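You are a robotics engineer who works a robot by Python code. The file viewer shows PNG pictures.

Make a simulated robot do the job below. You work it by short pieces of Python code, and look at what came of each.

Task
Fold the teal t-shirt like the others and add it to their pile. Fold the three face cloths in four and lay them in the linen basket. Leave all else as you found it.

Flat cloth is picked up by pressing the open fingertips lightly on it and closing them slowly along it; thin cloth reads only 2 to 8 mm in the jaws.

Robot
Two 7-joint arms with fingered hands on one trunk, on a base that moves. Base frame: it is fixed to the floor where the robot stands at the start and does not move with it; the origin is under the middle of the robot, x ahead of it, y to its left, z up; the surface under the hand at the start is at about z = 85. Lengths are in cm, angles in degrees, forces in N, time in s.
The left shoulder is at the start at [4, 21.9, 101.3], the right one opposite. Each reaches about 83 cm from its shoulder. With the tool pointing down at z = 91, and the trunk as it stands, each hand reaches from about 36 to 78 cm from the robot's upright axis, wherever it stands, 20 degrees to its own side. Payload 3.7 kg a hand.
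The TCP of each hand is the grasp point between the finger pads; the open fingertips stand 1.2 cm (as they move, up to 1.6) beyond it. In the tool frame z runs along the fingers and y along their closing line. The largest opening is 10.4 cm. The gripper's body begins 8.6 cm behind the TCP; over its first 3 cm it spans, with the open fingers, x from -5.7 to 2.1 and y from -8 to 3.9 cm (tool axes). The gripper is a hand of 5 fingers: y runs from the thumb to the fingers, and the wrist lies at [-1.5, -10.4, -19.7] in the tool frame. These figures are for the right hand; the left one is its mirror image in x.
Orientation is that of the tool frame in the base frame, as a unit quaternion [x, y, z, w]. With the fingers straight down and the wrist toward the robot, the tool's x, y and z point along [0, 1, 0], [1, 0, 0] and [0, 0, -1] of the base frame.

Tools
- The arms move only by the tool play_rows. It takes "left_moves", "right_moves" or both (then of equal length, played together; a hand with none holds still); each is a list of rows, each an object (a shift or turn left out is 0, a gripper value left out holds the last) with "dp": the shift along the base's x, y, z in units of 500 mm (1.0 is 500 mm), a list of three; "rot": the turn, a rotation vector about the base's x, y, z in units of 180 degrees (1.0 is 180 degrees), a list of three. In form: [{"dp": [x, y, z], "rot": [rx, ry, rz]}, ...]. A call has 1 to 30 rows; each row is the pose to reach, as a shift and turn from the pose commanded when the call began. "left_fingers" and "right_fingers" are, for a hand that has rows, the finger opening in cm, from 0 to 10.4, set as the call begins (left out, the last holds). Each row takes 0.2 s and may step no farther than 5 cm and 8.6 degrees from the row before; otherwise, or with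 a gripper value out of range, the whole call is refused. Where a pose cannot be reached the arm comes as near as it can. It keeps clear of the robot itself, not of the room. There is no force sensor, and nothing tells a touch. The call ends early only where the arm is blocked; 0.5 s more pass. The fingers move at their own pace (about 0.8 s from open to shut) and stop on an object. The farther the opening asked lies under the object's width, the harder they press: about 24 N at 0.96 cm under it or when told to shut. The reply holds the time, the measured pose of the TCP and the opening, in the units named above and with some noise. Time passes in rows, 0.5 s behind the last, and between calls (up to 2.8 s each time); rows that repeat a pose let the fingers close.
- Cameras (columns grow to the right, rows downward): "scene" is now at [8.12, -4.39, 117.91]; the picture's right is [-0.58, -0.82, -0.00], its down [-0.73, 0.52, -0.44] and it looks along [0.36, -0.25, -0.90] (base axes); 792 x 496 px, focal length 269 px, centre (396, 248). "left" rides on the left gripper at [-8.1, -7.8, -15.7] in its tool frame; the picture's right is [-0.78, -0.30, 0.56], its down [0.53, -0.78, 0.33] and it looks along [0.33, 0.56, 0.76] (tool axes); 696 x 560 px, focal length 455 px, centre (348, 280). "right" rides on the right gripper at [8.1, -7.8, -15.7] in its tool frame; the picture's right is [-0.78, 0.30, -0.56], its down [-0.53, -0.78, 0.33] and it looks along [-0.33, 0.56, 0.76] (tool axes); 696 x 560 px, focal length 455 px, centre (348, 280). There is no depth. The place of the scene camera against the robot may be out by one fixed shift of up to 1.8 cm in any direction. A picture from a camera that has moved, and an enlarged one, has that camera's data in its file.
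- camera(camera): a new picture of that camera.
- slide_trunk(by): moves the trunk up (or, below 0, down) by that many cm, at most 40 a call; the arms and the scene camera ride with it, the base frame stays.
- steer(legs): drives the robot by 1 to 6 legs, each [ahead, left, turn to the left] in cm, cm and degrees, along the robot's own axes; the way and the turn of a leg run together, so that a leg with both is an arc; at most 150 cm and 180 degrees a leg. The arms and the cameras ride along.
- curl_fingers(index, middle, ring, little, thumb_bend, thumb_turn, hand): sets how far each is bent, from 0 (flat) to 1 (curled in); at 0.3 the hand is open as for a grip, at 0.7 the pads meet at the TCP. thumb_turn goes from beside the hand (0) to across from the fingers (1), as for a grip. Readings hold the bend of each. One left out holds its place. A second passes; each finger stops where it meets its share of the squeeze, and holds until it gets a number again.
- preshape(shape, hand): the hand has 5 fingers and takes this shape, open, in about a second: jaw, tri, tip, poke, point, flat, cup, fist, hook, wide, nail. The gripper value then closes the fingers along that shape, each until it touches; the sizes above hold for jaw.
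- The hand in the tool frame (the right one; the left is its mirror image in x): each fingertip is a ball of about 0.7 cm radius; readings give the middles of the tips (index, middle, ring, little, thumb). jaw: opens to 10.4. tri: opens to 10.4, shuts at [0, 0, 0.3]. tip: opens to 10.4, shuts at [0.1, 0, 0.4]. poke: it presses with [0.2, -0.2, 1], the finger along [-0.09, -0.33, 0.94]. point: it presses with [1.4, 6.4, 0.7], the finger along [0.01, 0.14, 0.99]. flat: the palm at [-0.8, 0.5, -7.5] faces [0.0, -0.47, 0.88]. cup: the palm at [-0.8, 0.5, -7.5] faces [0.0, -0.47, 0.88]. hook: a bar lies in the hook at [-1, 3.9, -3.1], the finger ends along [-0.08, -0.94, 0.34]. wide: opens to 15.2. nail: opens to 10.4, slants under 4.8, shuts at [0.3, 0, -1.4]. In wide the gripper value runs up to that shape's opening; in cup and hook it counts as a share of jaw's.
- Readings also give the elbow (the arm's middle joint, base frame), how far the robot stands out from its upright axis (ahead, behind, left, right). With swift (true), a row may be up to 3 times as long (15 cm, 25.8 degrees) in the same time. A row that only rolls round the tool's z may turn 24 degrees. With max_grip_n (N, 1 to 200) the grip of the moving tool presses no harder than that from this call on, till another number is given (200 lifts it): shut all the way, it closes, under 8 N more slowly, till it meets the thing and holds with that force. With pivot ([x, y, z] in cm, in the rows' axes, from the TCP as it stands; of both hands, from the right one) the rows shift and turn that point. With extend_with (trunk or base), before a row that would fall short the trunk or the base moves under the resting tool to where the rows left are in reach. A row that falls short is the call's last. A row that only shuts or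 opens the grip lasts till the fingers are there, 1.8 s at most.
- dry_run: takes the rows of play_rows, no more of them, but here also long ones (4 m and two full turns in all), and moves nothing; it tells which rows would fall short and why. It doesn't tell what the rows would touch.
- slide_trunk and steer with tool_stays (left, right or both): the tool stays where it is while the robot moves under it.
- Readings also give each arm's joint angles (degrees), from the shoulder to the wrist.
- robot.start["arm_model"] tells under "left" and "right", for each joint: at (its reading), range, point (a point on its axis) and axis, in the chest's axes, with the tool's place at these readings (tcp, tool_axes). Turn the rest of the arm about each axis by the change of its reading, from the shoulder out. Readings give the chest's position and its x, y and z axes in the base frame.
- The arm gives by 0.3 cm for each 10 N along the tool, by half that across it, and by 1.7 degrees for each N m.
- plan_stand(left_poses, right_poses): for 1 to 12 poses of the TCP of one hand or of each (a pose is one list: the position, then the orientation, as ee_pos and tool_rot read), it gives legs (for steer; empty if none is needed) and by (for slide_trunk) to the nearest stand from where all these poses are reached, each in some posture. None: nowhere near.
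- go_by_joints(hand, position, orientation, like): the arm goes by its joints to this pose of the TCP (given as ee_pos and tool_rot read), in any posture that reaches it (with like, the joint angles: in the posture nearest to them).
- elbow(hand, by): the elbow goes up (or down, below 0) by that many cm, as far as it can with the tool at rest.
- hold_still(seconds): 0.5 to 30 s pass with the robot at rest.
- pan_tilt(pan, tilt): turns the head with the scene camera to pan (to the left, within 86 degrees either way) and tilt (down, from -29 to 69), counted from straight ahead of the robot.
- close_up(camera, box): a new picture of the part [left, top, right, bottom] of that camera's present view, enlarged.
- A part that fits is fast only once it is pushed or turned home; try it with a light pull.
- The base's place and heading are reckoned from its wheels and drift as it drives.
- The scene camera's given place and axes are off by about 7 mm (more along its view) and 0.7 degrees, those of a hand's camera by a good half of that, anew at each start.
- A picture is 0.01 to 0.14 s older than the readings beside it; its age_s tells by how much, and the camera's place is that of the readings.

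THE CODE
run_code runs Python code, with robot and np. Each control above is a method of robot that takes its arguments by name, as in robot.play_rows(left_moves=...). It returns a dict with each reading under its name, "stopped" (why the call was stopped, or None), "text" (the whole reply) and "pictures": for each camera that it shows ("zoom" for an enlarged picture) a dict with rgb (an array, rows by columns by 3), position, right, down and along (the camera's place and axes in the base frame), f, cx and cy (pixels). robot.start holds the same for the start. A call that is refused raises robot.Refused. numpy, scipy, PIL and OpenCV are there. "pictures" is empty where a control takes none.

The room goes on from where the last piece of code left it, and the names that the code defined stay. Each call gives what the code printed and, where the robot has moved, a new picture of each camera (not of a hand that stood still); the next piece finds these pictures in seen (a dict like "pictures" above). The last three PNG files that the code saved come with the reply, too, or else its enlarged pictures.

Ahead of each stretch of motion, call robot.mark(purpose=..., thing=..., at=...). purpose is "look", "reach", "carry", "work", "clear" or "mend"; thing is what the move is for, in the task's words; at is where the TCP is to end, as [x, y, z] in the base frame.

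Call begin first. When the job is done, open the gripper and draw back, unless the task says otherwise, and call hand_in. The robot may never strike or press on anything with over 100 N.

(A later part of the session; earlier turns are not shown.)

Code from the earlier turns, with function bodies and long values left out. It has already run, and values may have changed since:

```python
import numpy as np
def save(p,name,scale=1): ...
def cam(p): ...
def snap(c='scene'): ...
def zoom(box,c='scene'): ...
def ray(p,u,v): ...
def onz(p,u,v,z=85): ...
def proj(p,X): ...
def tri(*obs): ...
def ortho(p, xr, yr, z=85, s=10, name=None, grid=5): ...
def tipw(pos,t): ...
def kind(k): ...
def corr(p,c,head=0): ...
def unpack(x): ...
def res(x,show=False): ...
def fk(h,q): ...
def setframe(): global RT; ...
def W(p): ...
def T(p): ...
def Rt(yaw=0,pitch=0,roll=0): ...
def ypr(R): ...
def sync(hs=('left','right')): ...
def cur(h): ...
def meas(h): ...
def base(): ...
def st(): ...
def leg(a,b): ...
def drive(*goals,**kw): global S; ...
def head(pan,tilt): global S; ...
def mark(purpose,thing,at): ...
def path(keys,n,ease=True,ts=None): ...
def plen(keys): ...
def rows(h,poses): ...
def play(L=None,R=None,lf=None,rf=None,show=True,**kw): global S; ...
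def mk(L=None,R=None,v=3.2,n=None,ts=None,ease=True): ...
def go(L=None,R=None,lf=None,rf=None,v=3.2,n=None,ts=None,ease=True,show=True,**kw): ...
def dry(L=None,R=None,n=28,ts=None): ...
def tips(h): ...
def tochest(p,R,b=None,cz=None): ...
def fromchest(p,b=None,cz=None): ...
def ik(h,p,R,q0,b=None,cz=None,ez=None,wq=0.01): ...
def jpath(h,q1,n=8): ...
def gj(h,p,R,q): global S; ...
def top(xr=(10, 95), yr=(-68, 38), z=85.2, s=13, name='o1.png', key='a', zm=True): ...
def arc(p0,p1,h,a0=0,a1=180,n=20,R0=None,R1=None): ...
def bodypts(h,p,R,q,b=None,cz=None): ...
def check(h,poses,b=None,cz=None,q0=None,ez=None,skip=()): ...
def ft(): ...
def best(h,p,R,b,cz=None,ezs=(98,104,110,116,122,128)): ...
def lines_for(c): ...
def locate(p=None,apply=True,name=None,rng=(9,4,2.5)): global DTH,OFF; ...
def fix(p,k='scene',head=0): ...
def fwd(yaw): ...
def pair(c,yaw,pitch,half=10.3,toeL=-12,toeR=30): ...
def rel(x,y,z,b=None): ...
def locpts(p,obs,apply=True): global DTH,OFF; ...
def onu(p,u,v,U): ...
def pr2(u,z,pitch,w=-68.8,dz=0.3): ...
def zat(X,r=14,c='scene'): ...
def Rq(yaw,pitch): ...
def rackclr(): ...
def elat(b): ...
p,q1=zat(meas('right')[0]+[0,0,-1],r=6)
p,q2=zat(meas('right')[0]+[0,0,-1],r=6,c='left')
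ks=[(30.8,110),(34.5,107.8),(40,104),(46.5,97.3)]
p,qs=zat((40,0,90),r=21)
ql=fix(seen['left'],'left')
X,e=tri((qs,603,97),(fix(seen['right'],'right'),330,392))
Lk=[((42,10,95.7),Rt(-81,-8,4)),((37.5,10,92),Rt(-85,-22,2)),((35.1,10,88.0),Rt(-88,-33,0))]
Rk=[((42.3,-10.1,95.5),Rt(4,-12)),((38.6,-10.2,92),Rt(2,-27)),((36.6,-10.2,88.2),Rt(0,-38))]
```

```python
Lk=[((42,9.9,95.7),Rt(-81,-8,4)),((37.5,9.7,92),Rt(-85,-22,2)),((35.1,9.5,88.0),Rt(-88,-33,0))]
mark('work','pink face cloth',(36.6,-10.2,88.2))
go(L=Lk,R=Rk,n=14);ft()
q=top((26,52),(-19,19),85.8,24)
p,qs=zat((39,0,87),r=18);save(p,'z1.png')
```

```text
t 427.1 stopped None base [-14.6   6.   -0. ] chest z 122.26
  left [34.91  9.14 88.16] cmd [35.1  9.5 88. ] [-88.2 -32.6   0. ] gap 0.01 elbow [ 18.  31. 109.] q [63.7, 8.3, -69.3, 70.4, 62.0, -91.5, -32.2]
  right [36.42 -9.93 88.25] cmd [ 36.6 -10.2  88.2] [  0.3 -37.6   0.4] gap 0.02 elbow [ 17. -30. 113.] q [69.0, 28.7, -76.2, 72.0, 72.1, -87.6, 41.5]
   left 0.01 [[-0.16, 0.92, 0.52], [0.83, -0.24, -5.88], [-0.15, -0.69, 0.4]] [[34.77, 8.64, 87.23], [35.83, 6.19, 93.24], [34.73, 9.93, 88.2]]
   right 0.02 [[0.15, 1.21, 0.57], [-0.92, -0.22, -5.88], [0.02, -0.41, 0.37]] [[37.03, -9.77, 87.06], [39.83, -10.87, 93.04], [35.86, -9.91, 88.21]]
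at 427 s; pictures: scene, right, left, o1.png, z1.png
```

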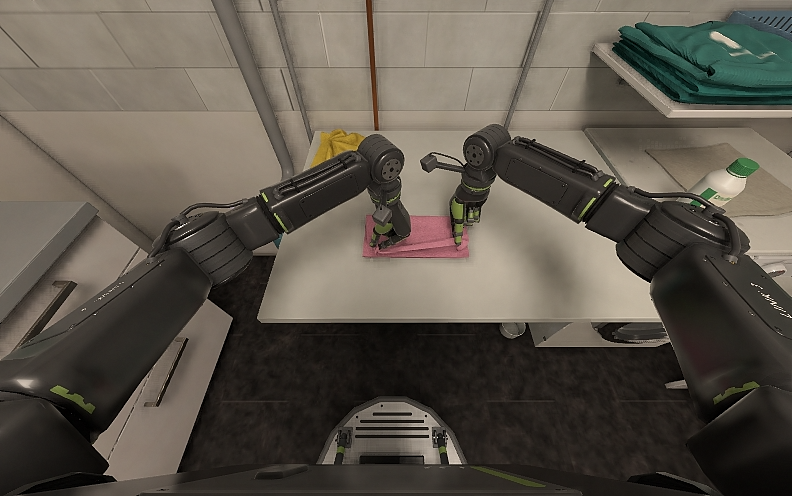

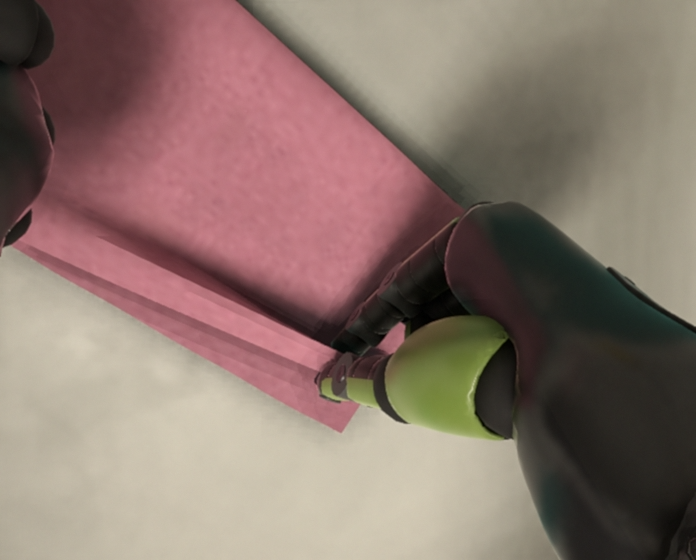

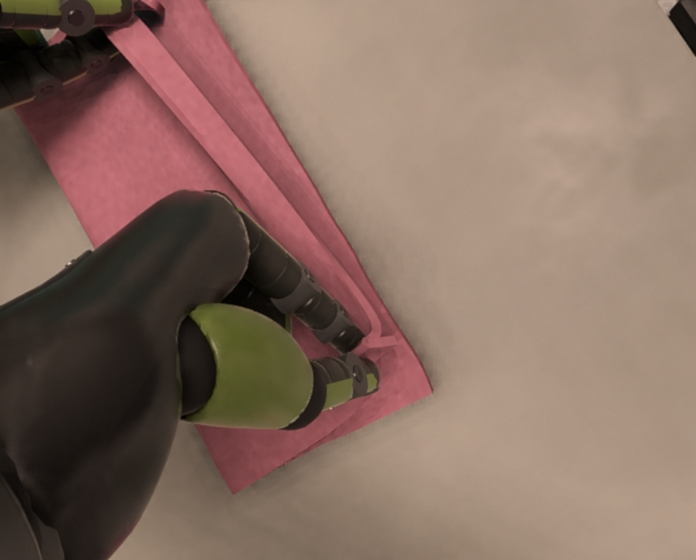

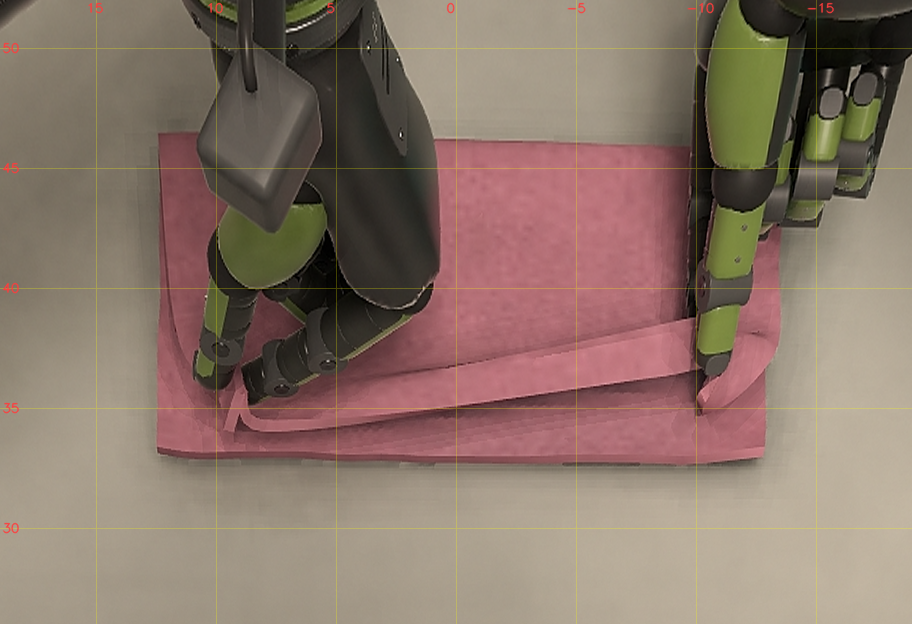

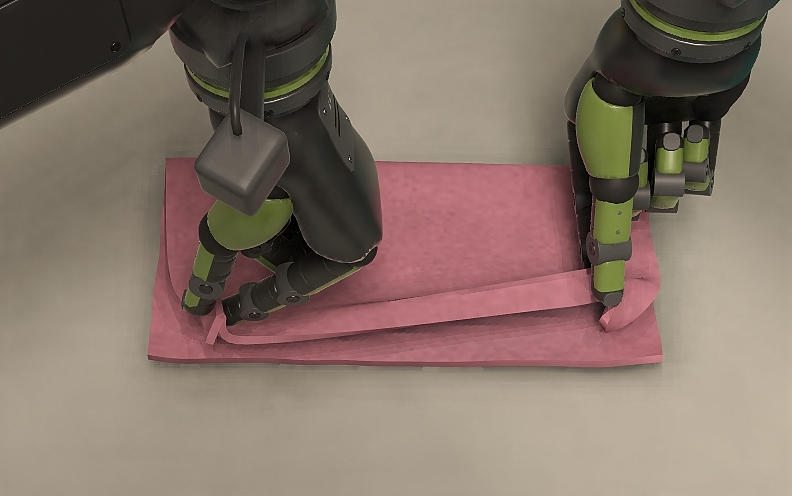

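```python
mark('clear','pink face cloth',(37,-11,93))
go(L=[((35.1,9.6,88.7),Rt(-88,-30)),((35,10.5,90.5),Rt(-86,-22)),((34,15,94.5),Rt(-75,-8))],R=[((36.5,-10.2,88.9),Rt(0,-35)),((36.5,-10.3,90.7),Rt(2,-27)),((37,-11,94),Rt(12,-14))],lf=2.6,rf=2.6,n=10,ts=[0,.3,.6,1])
q=top((26,52),(-19,19),85.8,24)
p,qs=zat((39,0,87),r=18);save(p,'z1.png')
```

```text
t 430.3 stopped None base [-14.6   6.   -0. ] chest z 122.21
  left [33.96 14.85 94.72] cmd [34.  15.  94.5] [-74.9  -8.2   0. ] gap 2.92 elbow [ 13.  43. 107.] q [54.9, 30.4, -51.1, 95.3, 72.3, -82.9, -24.4]
  right [ 36.94 -10.78  93.92] cmd [ 37. -11.  94.] [ 11.8 -14.2   0. ] gap 2.5 elbow [ 13. -36. 115.] q [70.8, 42.7, -75.5, 99.3, 60.6, -76.7, 43.9]
at 430 s; pictures: scene, right, left, o1.png, z1.png
```

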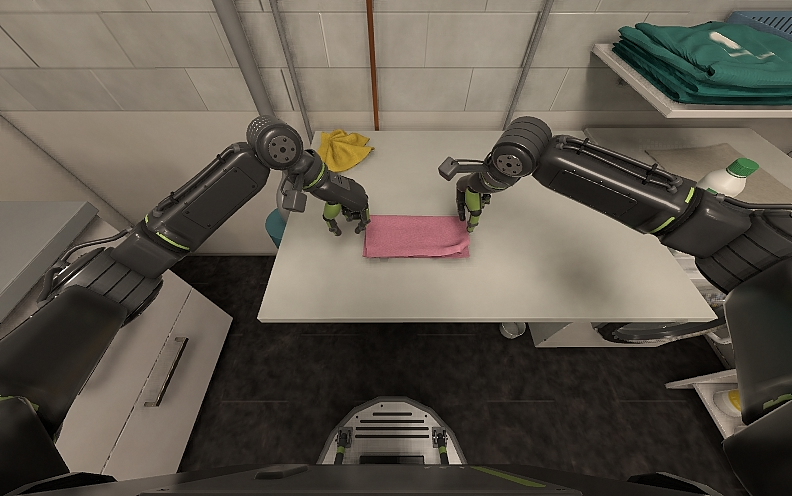

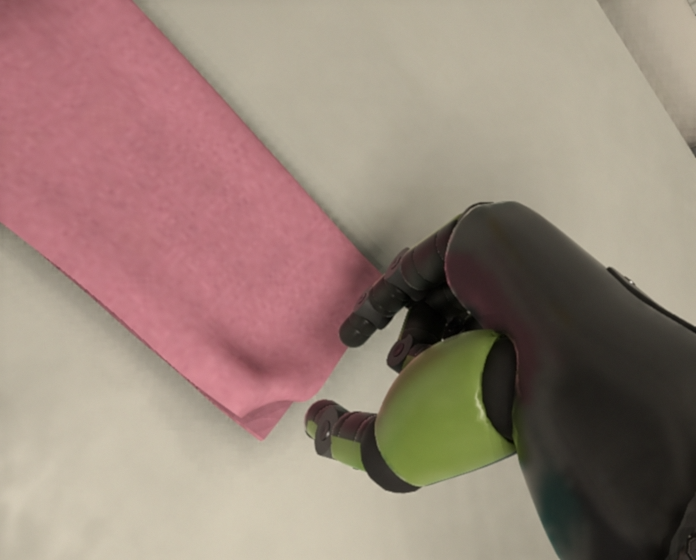

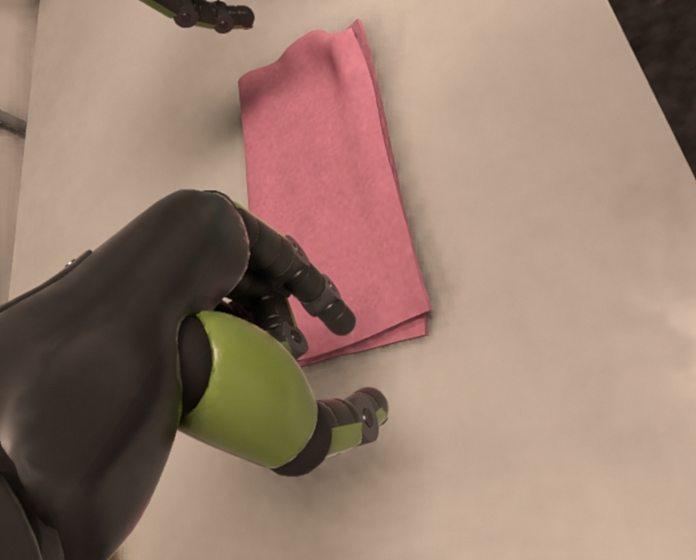

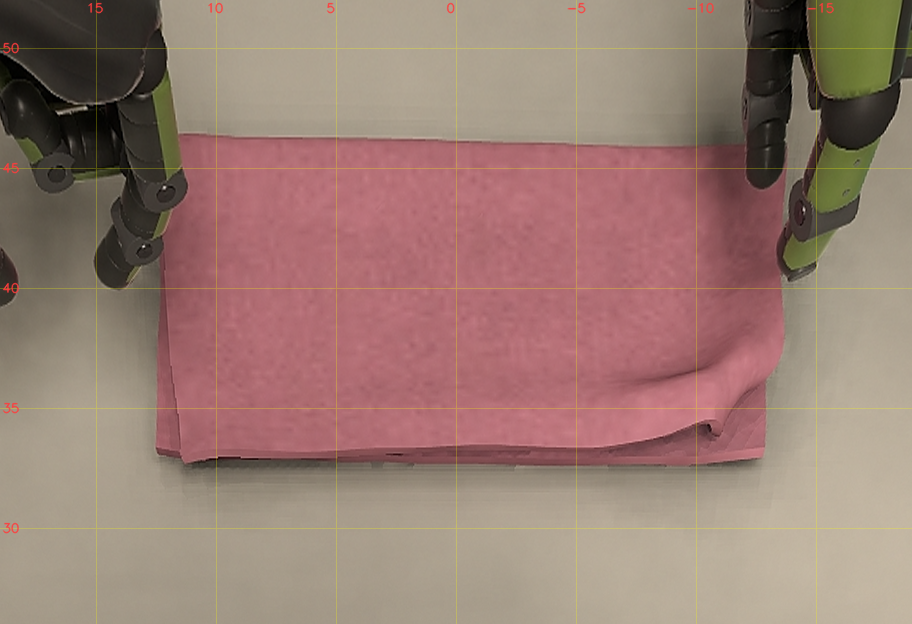

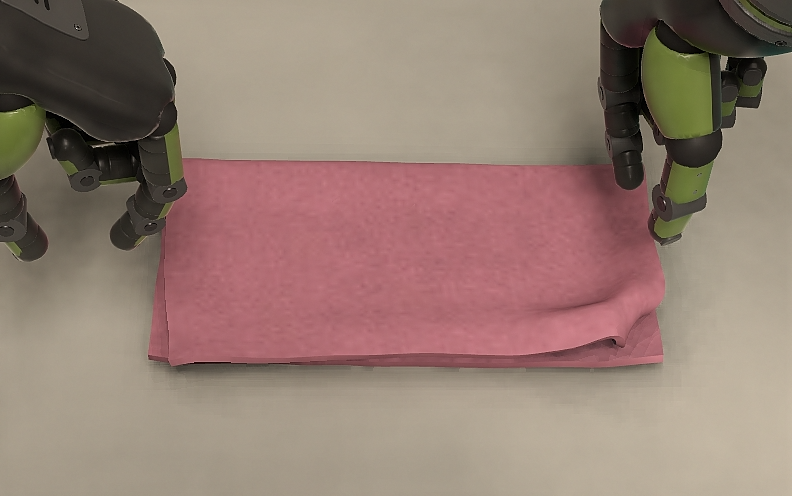

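```python
p,q1=zat((35,-11,86.5),r=5);save(p,'z1.png')
p,q2=zat((35,-11,86.5),r=5,c='right');save(p,'z2.png')
p,q3=zat((35,-11,86.5),r=6,c='left');save(p,'z3.png')
```

```text
at 430 s; pictures: z1.png, z2.png, z3.png
```

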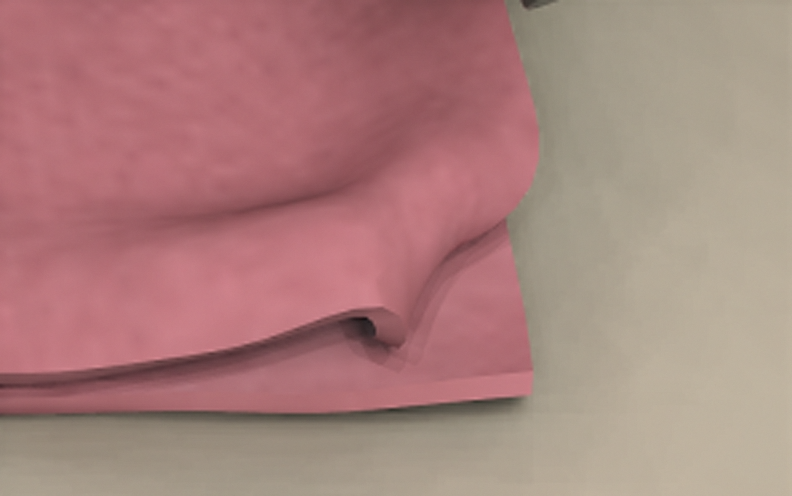

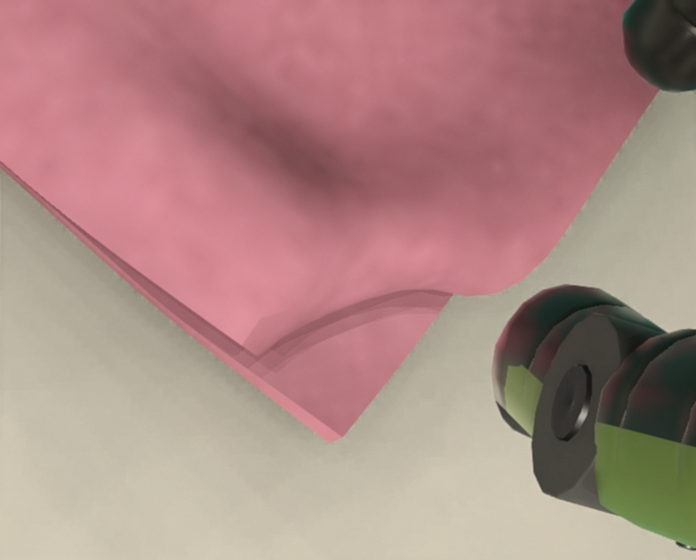

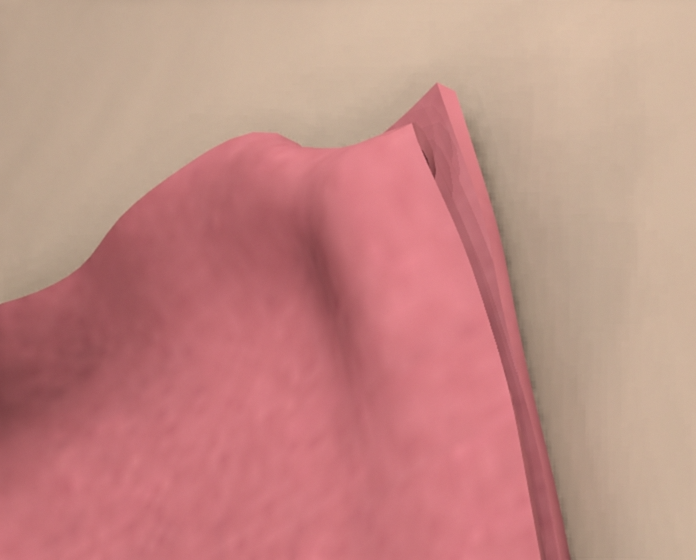

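```python
mark('reach','pink face cloth',(39.6,-0.5,86.6))
S=robot.preshape(shape='tri',hand='right');print(S['right_fingertips'])
Lk=[((31,25,100),Rt(-45,8)),((27,33,104),Rt(-15,20))]
Rk=[((38.5,-6,93.5),Rt(50,-6)),((39.6,-0.8,90.5),Rt(89,0))]
dry(L=Lk+[Lk[-1]],R=Rk+[((39.6,-0.7,86.6),Rt(89,0))])
go(L=Lk,R=Rk,rf=5.4,n=16);ft()
```

```text
[[0.77, 5.45, 0.44], [-0.89, 5.28, 0.4], [-2.53, -0.68, -5.51], [-3.57, -0.85, -6.11], [-0.01, -5.88, 0.24]]
every row is in reach
left fingertips at the last pose, as now bent (base frame): [[24.0, 36.6, 104.4], [20.2, 37.9, 108.4], [19.8, 39.6, 109.1], [19.6, 40.9, 109.7], [20.2, 37.1, 103.1]]
right fingertips at the last pose, as now bent (base frame): [[37.6, 10.8, 86.2], [39.3, 11.5, 86.2], [41.7, 5.2, 92.1], [42.8, 5.2, 92.8], [39.9, -0.3, 86.4]]
t 435.9 stopped None base [-14.6   6.   -0. ] chest z 121.93
  left [ 26.81  33.01 104.2 ] cmd [ 27.  33. 104.] [-14.9  19.9   0. ] gap 2.92 elbow [ -8.  60. 125.] q [4.7, 95.7, -14.7, 141.4, 35.6, -39.9, 64.1]
  right [39.49 -0.47 90.34] cmd [39.6 -0.8 90.5] [89.  -0.1  0. ] gap 5.39 elbow [ 17. -28. 111.] q [66.5, 26.4, -70.6, 69.5, 97.2, -67.0, -55.6]
   left 2.92 [[-0.03, 2.02, 0.35], [0.87, -0.34, -4.76], [-0.08, -2.08, 0.32]] [[28.75, 32.46, 104.56], [25.15, 34.34, 108.56], [25.0, 33.4, 103.19]]
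   right 5.39 [[0.78, 3.42, 0.32], [-0.86, 3.51, 0.36], [-0.03, -3.56, 0.33]] [[38.77, 2.97, 90.01], [40.41, 3.03, 89.97], [39.46, -4.03, 90.02]]
at 436 s; pictures: scene, right, left
```

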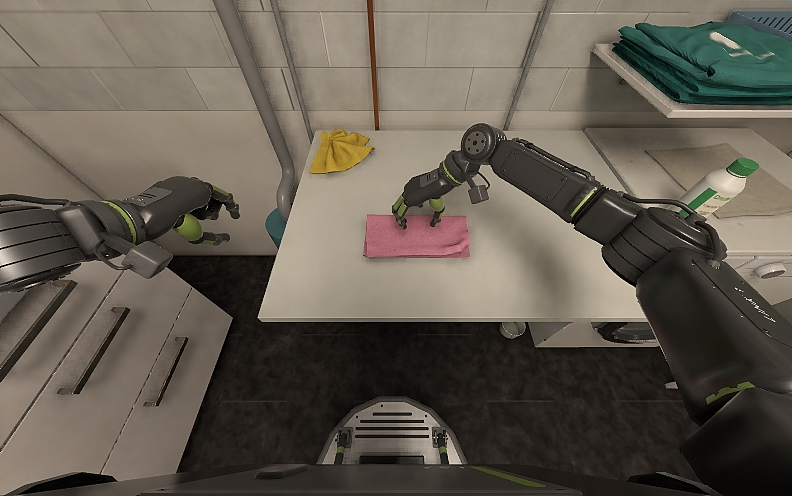

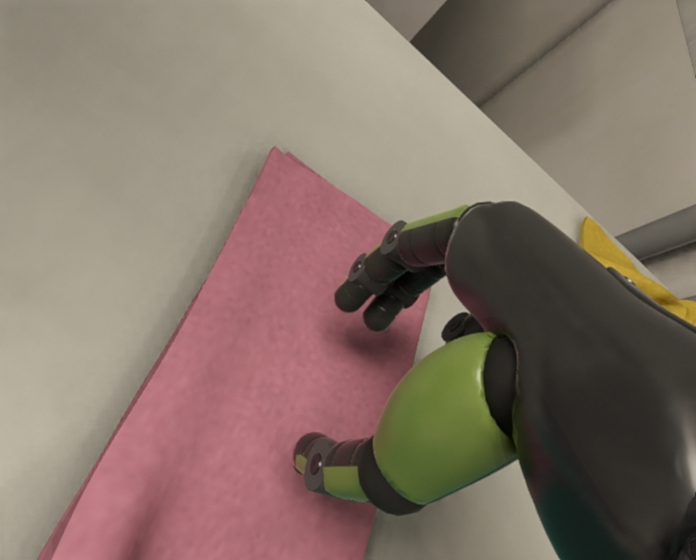

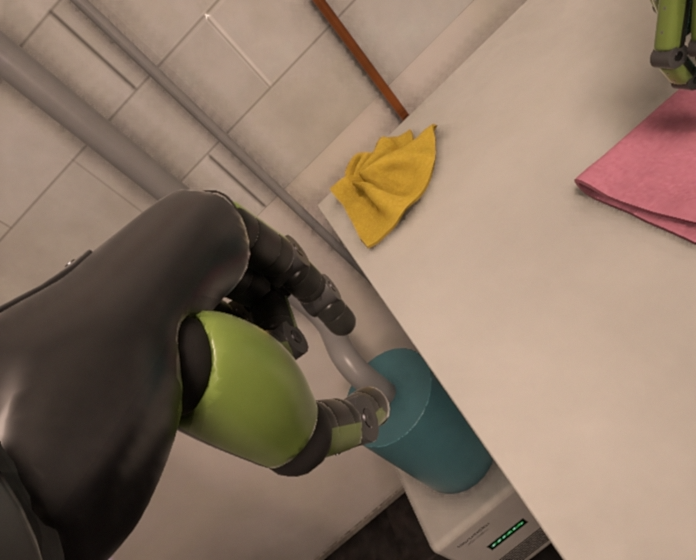

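```python
go(R=[((39.7,-0.75,86.65),Rt(89,0))],n=5,show=False);print(meas('right')[0],tips('right')[[0,1,4]].tolist())
mark('work','pink face cloth',(39.7,-0.75,86.7))
go(R=[((39.7,-0.75,86.75),Rt(89,0))],rf=0,max_grip_n=7.9,n=9,ease=False);ft()
p,qs=zat((39,0,87),r=15);save(p,'z1.png')
```

```text
[39.5205453  -0.61266741 86.78      ] [[38.8, 2.82, 86.46], [40.44, 2.88, 86.42], [39.49, -4.17, 86.45]]
t 439.6 stopped None base [-14.6   6.   -0. ] chest z 121.94
  left [ 26.99  33.02 104.05] cmd [ 27.  33. 104.] [-14.9  19.9   0. ] gap 2.92 elbow [ -9.  60. 125.] q [4.4, 95.3, -14.3, 141.2, 35.9, -40.0, 63.5]
  right [39.64 -0.4  86.92] cmd [39.7  -0.75 86.75] [89.   0.1 -0.1] gap 0.01 elbow [ 16. -27. 109.] q [63.3, 24.6, -70.5, 65.3, 96.4, -64.8, -59.8]
   left 2.92 [[-0.03, 2.02, 0.35], [0.87, -0.34, -4.76], [-0.08, -2.08, 0.32]] [[28.93, 32.47, 104.41], [25.34, 34.36, 108.41], [25.18, 33.42, 103.04]]
   right 0.01 [[0.92, 0.32, 0.38], [-0.86, 0.37, 0.47], [0.01, -1.84, 0.44]] [[38.73, -0.06, 86.54], [40.51, -0.04, 86.45], [39.6, -2.24, 86.48]]
at 440 s; pictures: scene, right, z1.png
```

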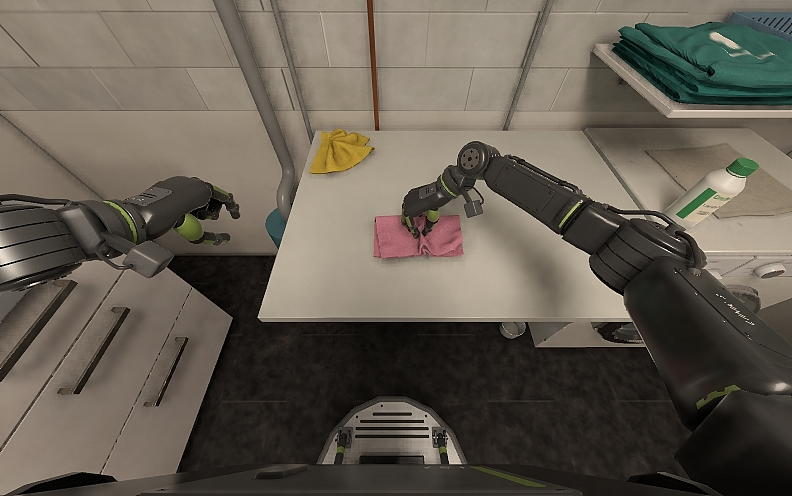

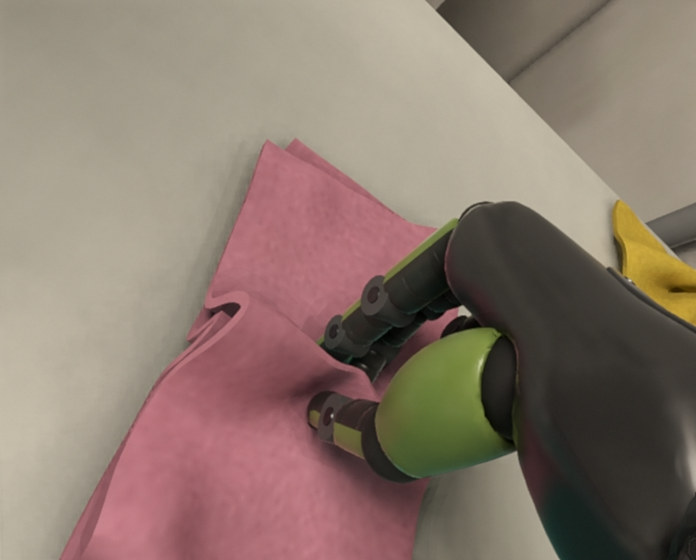

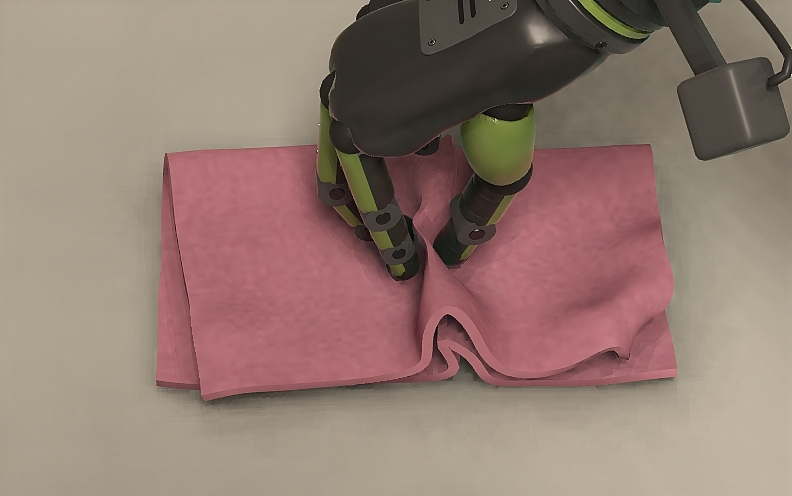

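```python
mark('work','pink face cloth',(37,-3,103))
go(R=[((39.5,-0.9,91.5),Rt(89,0)),((37,-3,103),Rt(70,0))],rf=0,max_grip_n=9.5,n=11)
ft()
p,qs=zat((37,-3,98),r=14);save(p,'z1.png')
```

```text
t 442.6 stopped None base [-14.6   6.   -0. ] chest z 122.22
  left [ 26.92  32.93 104.14] cmd [ 27.  33. 104.] [-14.9  19.9   0. ] gap 2.92 elbow [ -9.  60. 125.] q [4.2, 94.9, -14.7, 141.1, 35.1, -40.0, 63.7]
  right [ 36.94  -2.62 103.03] cmd [ 37.  -3. 103.] [70.2  0.1 -0.2] gap 0.0 elbow [ 15. -34. 117.] q [75.9, 38.5, -68.6, 92.9, 91.5, -67.6, -20.2]
   left 2.92 [[-0.03, 2.02, 0.35], [0.87, -0.34, -4.76], [-0.08, -2.08, 0.32]] [[28.86, 32.38, 104.5], [25.26, 34.27, 108.5], [25.11, 33.33, 103.13]]
   right 0.0 [[0.82, 0.19, 0.39], [-0.77, 0.46, 0.56], [-0.09, -1.58, 0.46]] [[36.24, -2.16, 102.64], [37.82, -2.45, 102.47], [36.49, -4.14, 102.57]]
at 444 s; pictures: scene, right, z1.png
```

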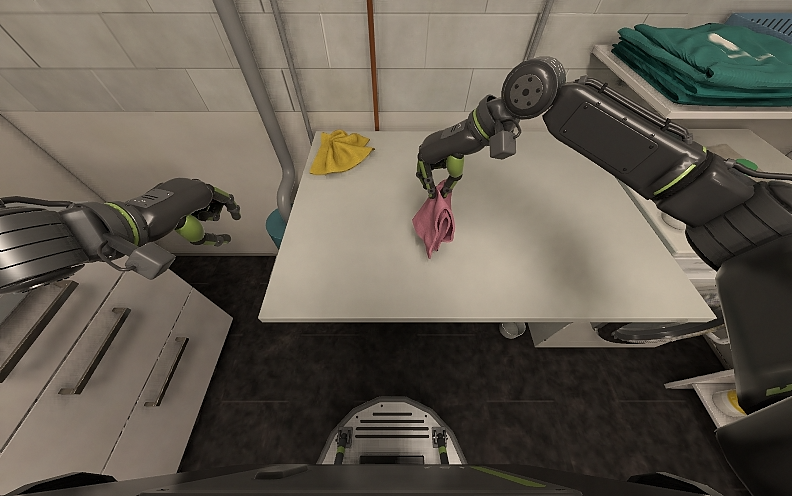

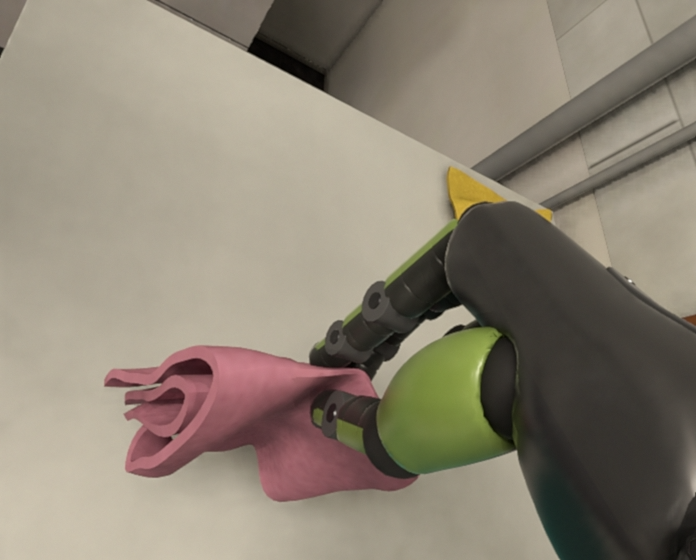

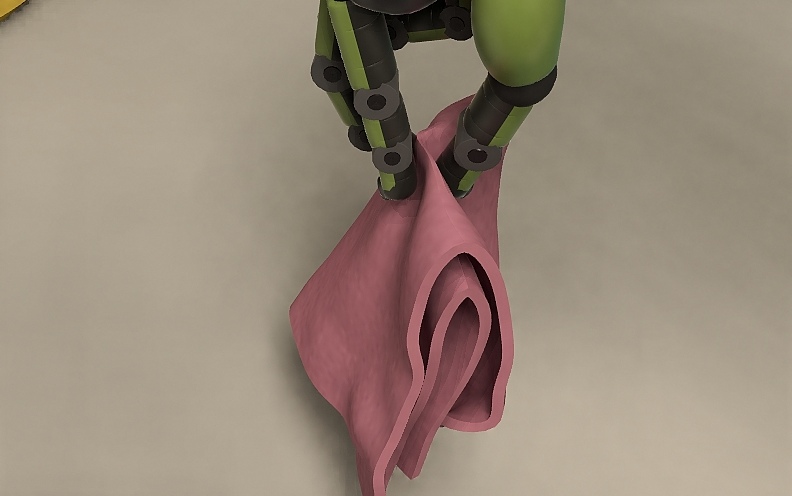

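```python
p,qs=zat((36,-3,95),r=13);save(p,'z1.png')
p=zoom([80,300,340,510],'right');save(p,'z2.png');qz=fix(p,'right')
p=snap('left');save(p,'z3.png')
```

```text
at 444 s; pictures: z1.png, z2.png, z3.png
```

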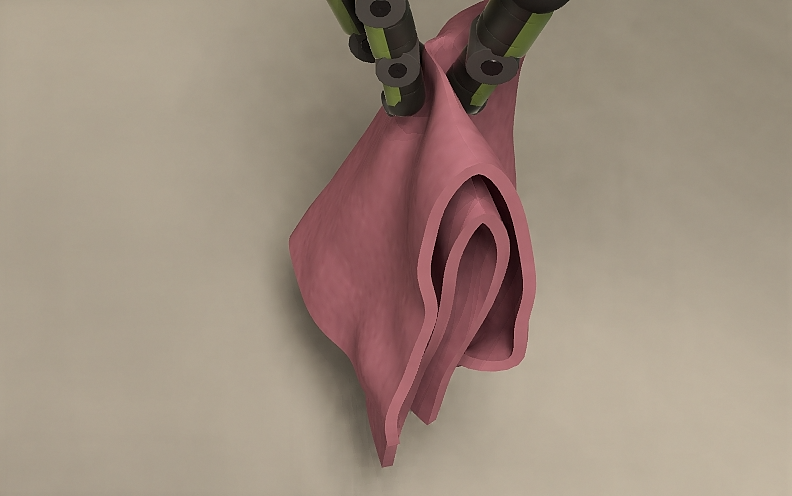

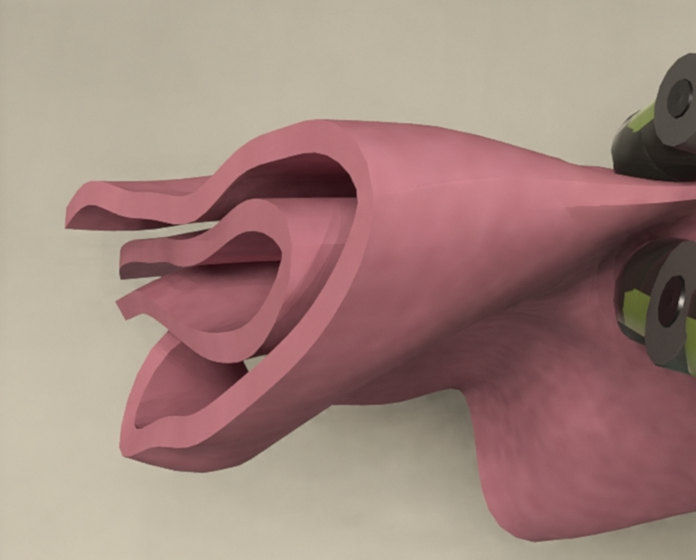

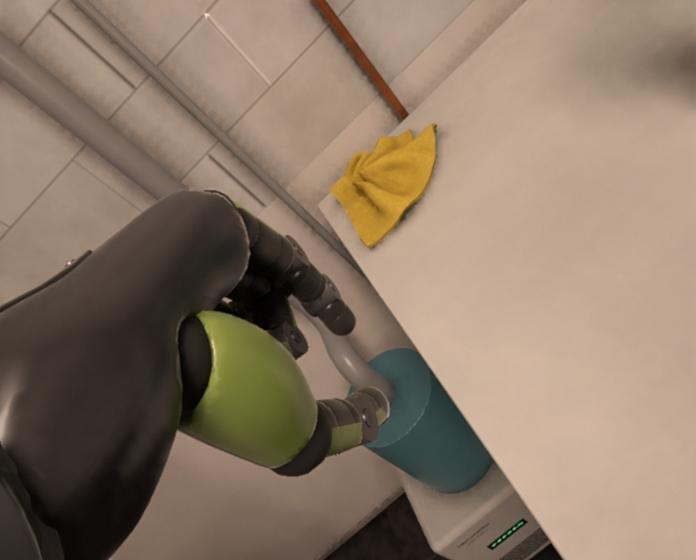

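```python
mark('carry','pink face cloth',(85,-109.5,112.9))
Rk=[((38,-14,111),Rt(30,9)),(rel(53,-33,120),Rt(base()[2]-16,22))]
dry(R=Rk)
go(R=Rk,n=17)
z=T(S['right_elbow'])[2]
for ez in(110,107,105): check('right',[cur('right')],ez=ez)
```

```text
every row is in reach
right fingertips at the last pose, as now bent (base frame): [[42.1, -19.8, 119.7], [42.1, -21.6, 119.7], [38.5, -22.8, 126.0], [38.1, -23.9, 126.3], [40.3, -20.6, 119.0]]
t 448.8 stopped None base [-14.6   6.   -0. ] chest z 122.15
  left [ 26.91  32.88 104.16] cmd [ 27.  33. 104.] [-14.9  19.9   0. ] gap 2.92 elbow [ -9.  60. 125.] q [4.2, 95.0, -14.4, 141.1, 35.7, -40.0, 63.4]
  right [ 38.23 -26.96 119.91] cmd [ 38.39 -27.03 120.  ] [-15.8  22.1   0. ] gap 0.0 elbow [  4. -44. 122.] q [86.5, 66.1, -60.7, 118.4, 47.8, -86.6, 59.7]
right [ 38.4 -27.  120. ] [-16.  22.   0.] q [56, 41, -14, 117, 27, -106, 33] err 0.0 lim 9 el [11, -36, 110] (np.float64(20.3), 'elbow', 'table')
right [ 38.4 -27.  120. ] [-16.  22.   0.] q [53, 29, -4, 117, 16, -111, 21] err 0.0 lim 4 el [13, -31, 107] (np.float64(17.0), 'elbow', 'table')
right [ 38.4 -27.  120. ] [-16.  22.   0.] q [53, 19, 3, 117, 6, -113, 9] err 0.0 lim 2 el [15, -26, 106] (np.float64(15.3), 'elbow', 'table')
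at 449 s; pictures: scene, right
```

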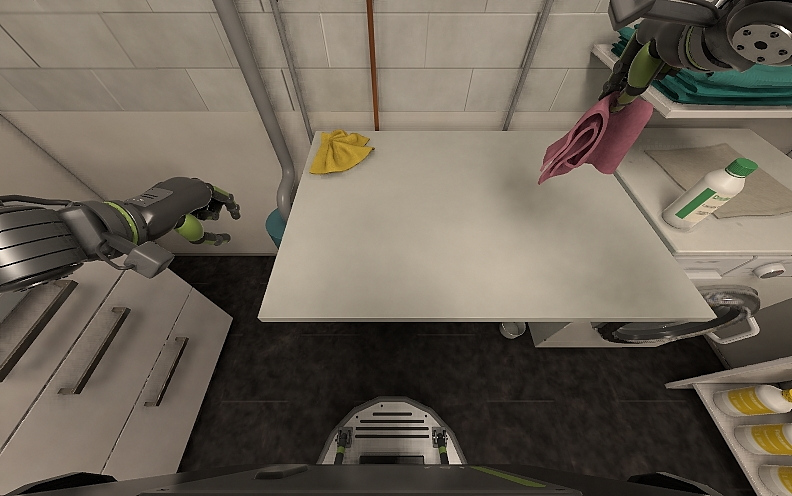

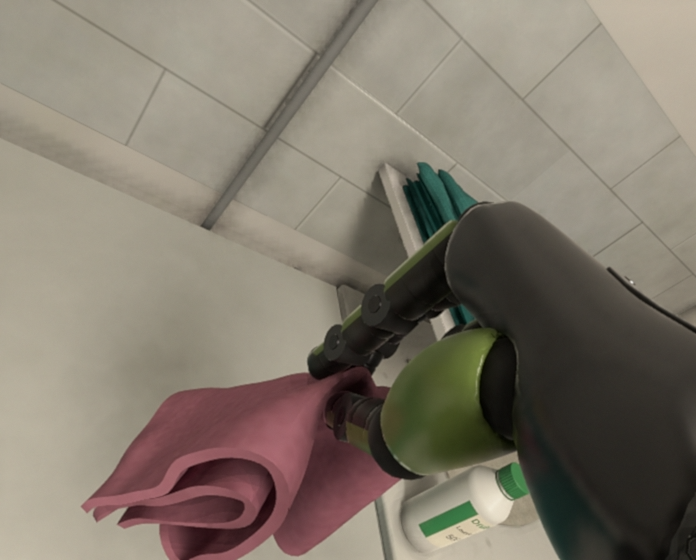

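```python
ft();print(S['right_bend'])
p,qs=zat(meas('right')[0]+[0,0,-5],r=11);save(p,'z1.png')
p,qz=zat(meas('right')[0],r=5,c='right');save(p,'z2.png')
```

```text
left 2.92 [[-0.03, 2.02, 0.35], [0.87, -0.34, -4.76], [-0.08, -2.08, 0.32]] [[28.85, 32.33, 104.52], [25.26, 34.22, 108.52], [25.1, 33.28, 103.15]]
   right 0.0 [[0.87, -0.11, 0.32], [-0.81, 0.5, 0.47], [-0.77, -1.41, 0.29]] [[38.49, -26.13, 119.57], [38.63, -27.92, 119.66], [36.87, -27.38, 119.11]]
[0.71, 0.7, 1.0, 1.0, 0.66, 1.0]
at 449 s; pictures: z1.png, z2.png
```

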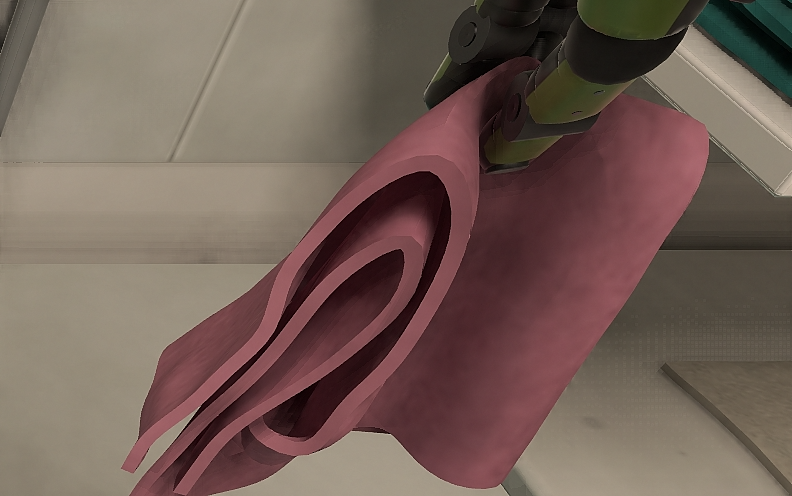

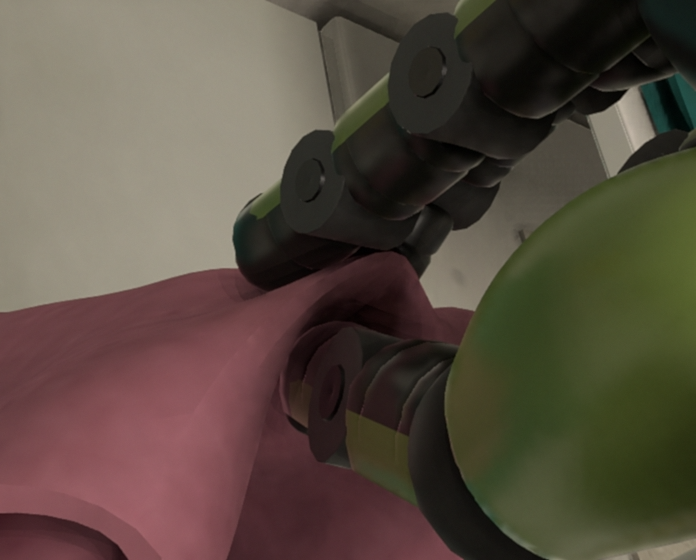

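```python
S=robot.curl_fingers(index=0.58,hand='right');print(S['right_fingertips'],S['right_bend'])
p,qs=zat(meas('right')[0]+[0,0,-5],r=12);save(p,'z1.png')
```

```text
[[0.83, 1.03, 0.63], [-0.84, 0.57, 0.62], [-2.47, -0.4, -6.59], [-3.67, -0.52, -7.0], [-0.26, -1.09, 0.32]] [0.62, 0.69, 1.0, 1.0, 0.67, 1.0]
at 451 s; pictures: scene, right, z1.png
```

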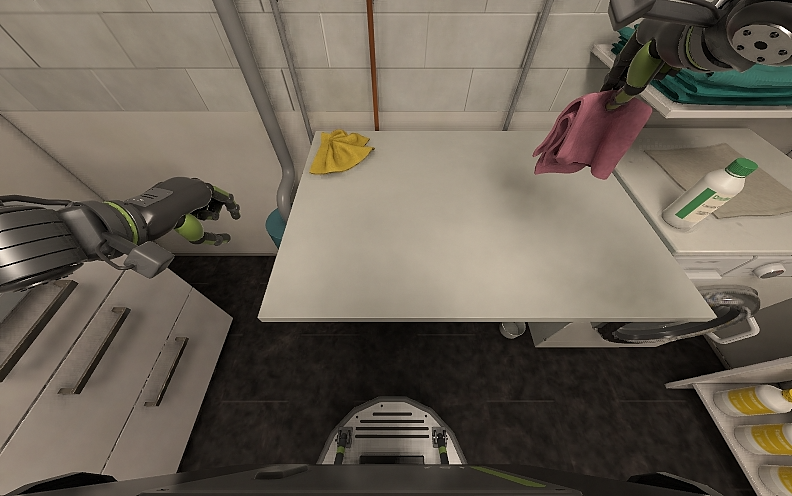

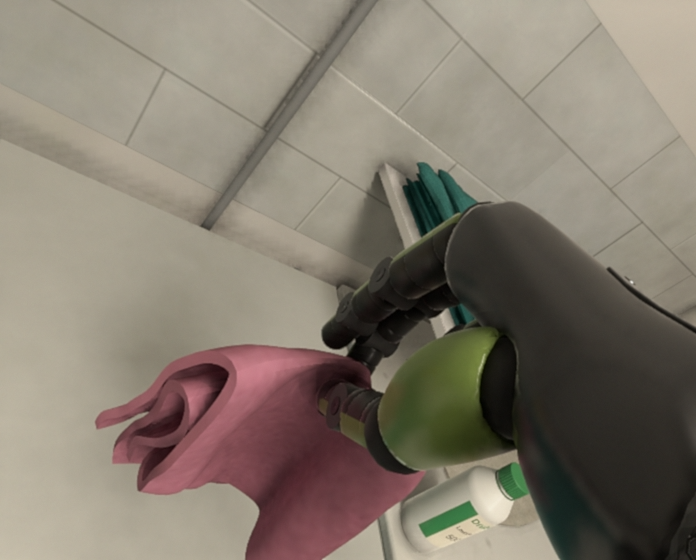

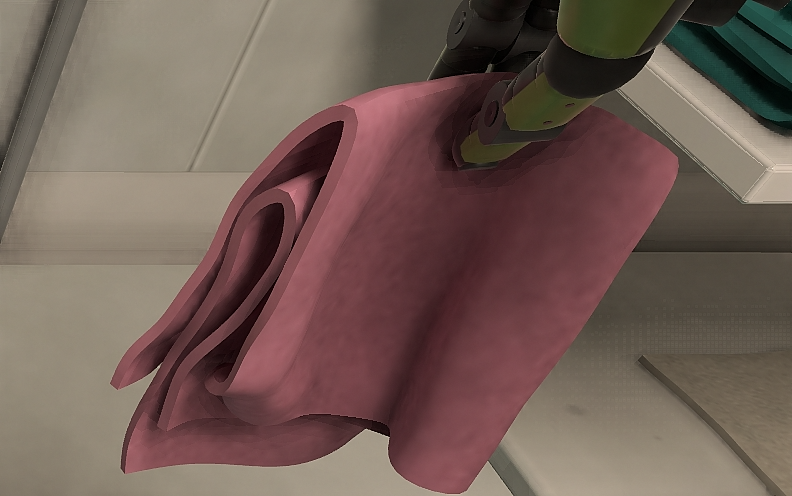

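```python
p,qs=zat(meas('right')[0]+[0,0,-6],r=12);save(p,'z1.png')
p=zoom([70,320,330,530],'right');save(p,'z2.png');qz=fix(p,'right')
```

```text
at 451 s; pictures: z1.png, z2.png
```

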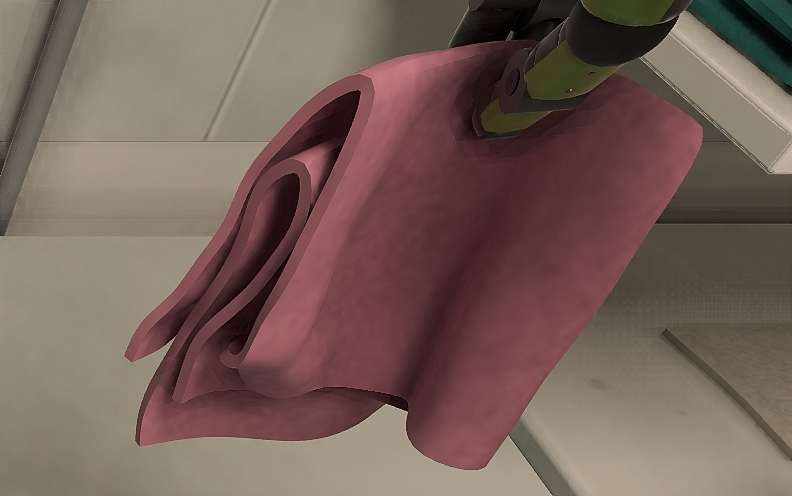

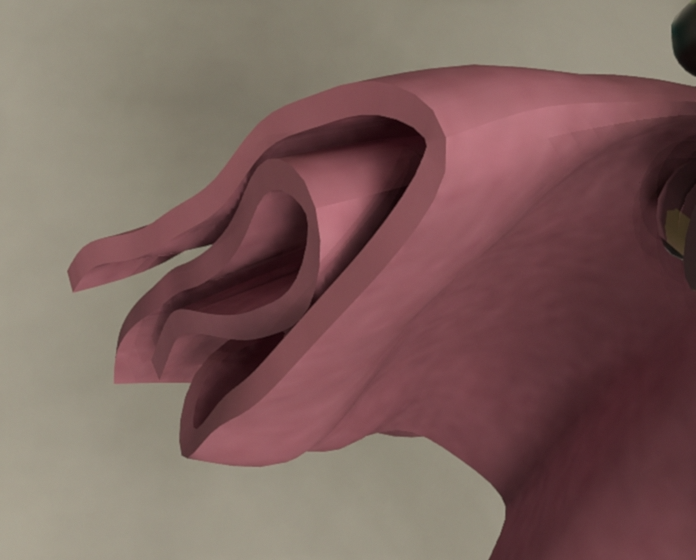

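```python
c=meas('right')[0]
for nm,a,b_ in[('c1',(131,360),(73,288)),('c2',(141,444),(117,381)),('c3',(179,401),(159,377)),('c4 bend',(238,366),(184,452)),('outer apex',(366,82),(432,132)),('inner apex',(297,167),(285,172))]:
    X,e=tri((qs,*a),(qz,*b_));print(nm,np.round(X-c,1),e)
```

```text
c1 [  2.    6.3 -11.7] [0.05, 0.05]
c2 [  2.2   4.1 -15.9] [0.04, 0.04]
c3 [  1.2   4.1 -12.9] [0.02, 0.02]
c4 bend [-1.6  4.6 -9.3] [0.06, 0.06]
outer apex [-1.3  5.3  0.2] [0.1, 0.1]
inner apex [-0.6  5.8 -2.6] [0.31, 0.31]
at 451 s; pictures: none, as the robot has not moved
```

```python
print('edge',tri((qs,215,436),(qz,188,383)))
RR=cur('right')[1]
for yaw,pit,roll in[(15,0,-75),(0,0,-75),(0,20,-70),(15,20,-60),(-15,10,-75)]:
    check('left',[((36,12,106),Rt(yaw*.6,pit*.6+8,roll*.6)),((40.7,-2,106.5),Rt(yaw,pit,roll))])
check('right',[((38,-5,121),RR)])
```

```text
edge (array([ 39.7, -24.5, 105.3]), [0.65, 0.65])
left [ 36  12 106] [  9.   8. -45.] q [-66, 136, 51, 123, 15, -36, 151] err 0.0 lim 0 el [12, 49, 131] (np.float64(23.3), 'palm', 'table')
left [ 40.7  -2.  106.5] [ 15.  -0. -75.] q [-66, 147, 58, 112, 21, -29, 172] err 10.75 lim 0 el [15, 44, 132] (np.float64(18.1), 'palm', 'table')
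left [ 36  12 106] [ -0.   8. -45.] q [-66, 133, 50, 118, 15, -22, 144] err 0.0 lim 0 el [11, 50, 130] (np.float64(23.3), 'palm', 'table')
left [ 40.7  -2.  106.5] [  0.  -0. -75.] q [-66, 147, 56, 106, 16, -12, 172] err 10.03 lim 0 el [15, 44, 132] (np.float64(18.1), 'palm', 'table')
left [ 36  12 106] [ -0.  20. -42.] q [35, 40, -37, 123, 34, -53, 66] err 0.0 lim 21 el [5, 47, 102] (np.float64(19.8), 'fore', 'table')
left [ 40.7  -2.  106.5] [ -0.  20. -70.] q [38, 19, -45, 97, 43, -23, 60] err 0.0 lim 42 el [9, 37, 99] (np.float64(11.1), 'elbow', 'table')
left [ 36  12 106] [  9.  20. -36.] q [36, 33, -39, 127, 18, -70, 74] err 0.0 lim 17 el [7, 44, 101] (np.float64(16.4), 'elbow', 'table')
left [ 40.7  -2.  106.5] [ 15.  20. -60.] q [33, 9, -42, 107, 1, -48, 83] err 0.0 lim 32 el [8, 32, 96] (np.float64(9.6), 'elbow', 'table')
left [ 36  12 106] [ -9.  14. -45.] q [-66, 133, 47, 115, -17, -13, 167] err 0.0 lim 0 el [11, 50, 130] (np.float64(23.3), 'palm', 'table')
left [ 40.7  -2.  106.5] [-15.  10. -75.] q [-66, 147, 43, 104, 94, 25, 81] err 9.43 lim 0 el [15, 44, 132] (np.float64(18.3), 'palm', 'table')
right [ 38  -5 121] [-16.  22.   0.] q [98, 29, -73, 113, 43, -109, 82] err 0.0 lim 6 el [18, -30, 127] (np.float64(35.9), 'elbow', 'table')
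at 451 s; pictures: none, as the robot has not moved
```

```python
st()
```

```text
t 450.7 stopped None base [-14.6   6.   -0. ] chest z 122.15
  left [ 26.91  32.89 104.16] cmd [ 27.  33. 104.] [-14.9  19.9   0. ] gap 2.92 elbow [ -9.  60. 125.] q [4.2, 95.0, -14.4, 141.1, 35.7, -40.0, 63.4]
  right [ 38.24 -26.97 119.91] cmd [ 38.39 -27.03 120.  ] [-15.8  22.1   0. ] gap 0.93 elbow [  4. -44. 122.] q [86.5, 66.1, -60.7, 118.4, 47.8, -86.6, 59.7]
at 451 s; pictures: none, as the robot has not moved
```

```python
p=snap();save(p,'a.png',1.6)
p,q=zat((40,-23,112),16);save(p,'b.png')
p=snap('left');save(p,'c.png',1.3)
```

```text
at 451 s; pictures: a.png, b.png, c.png
```

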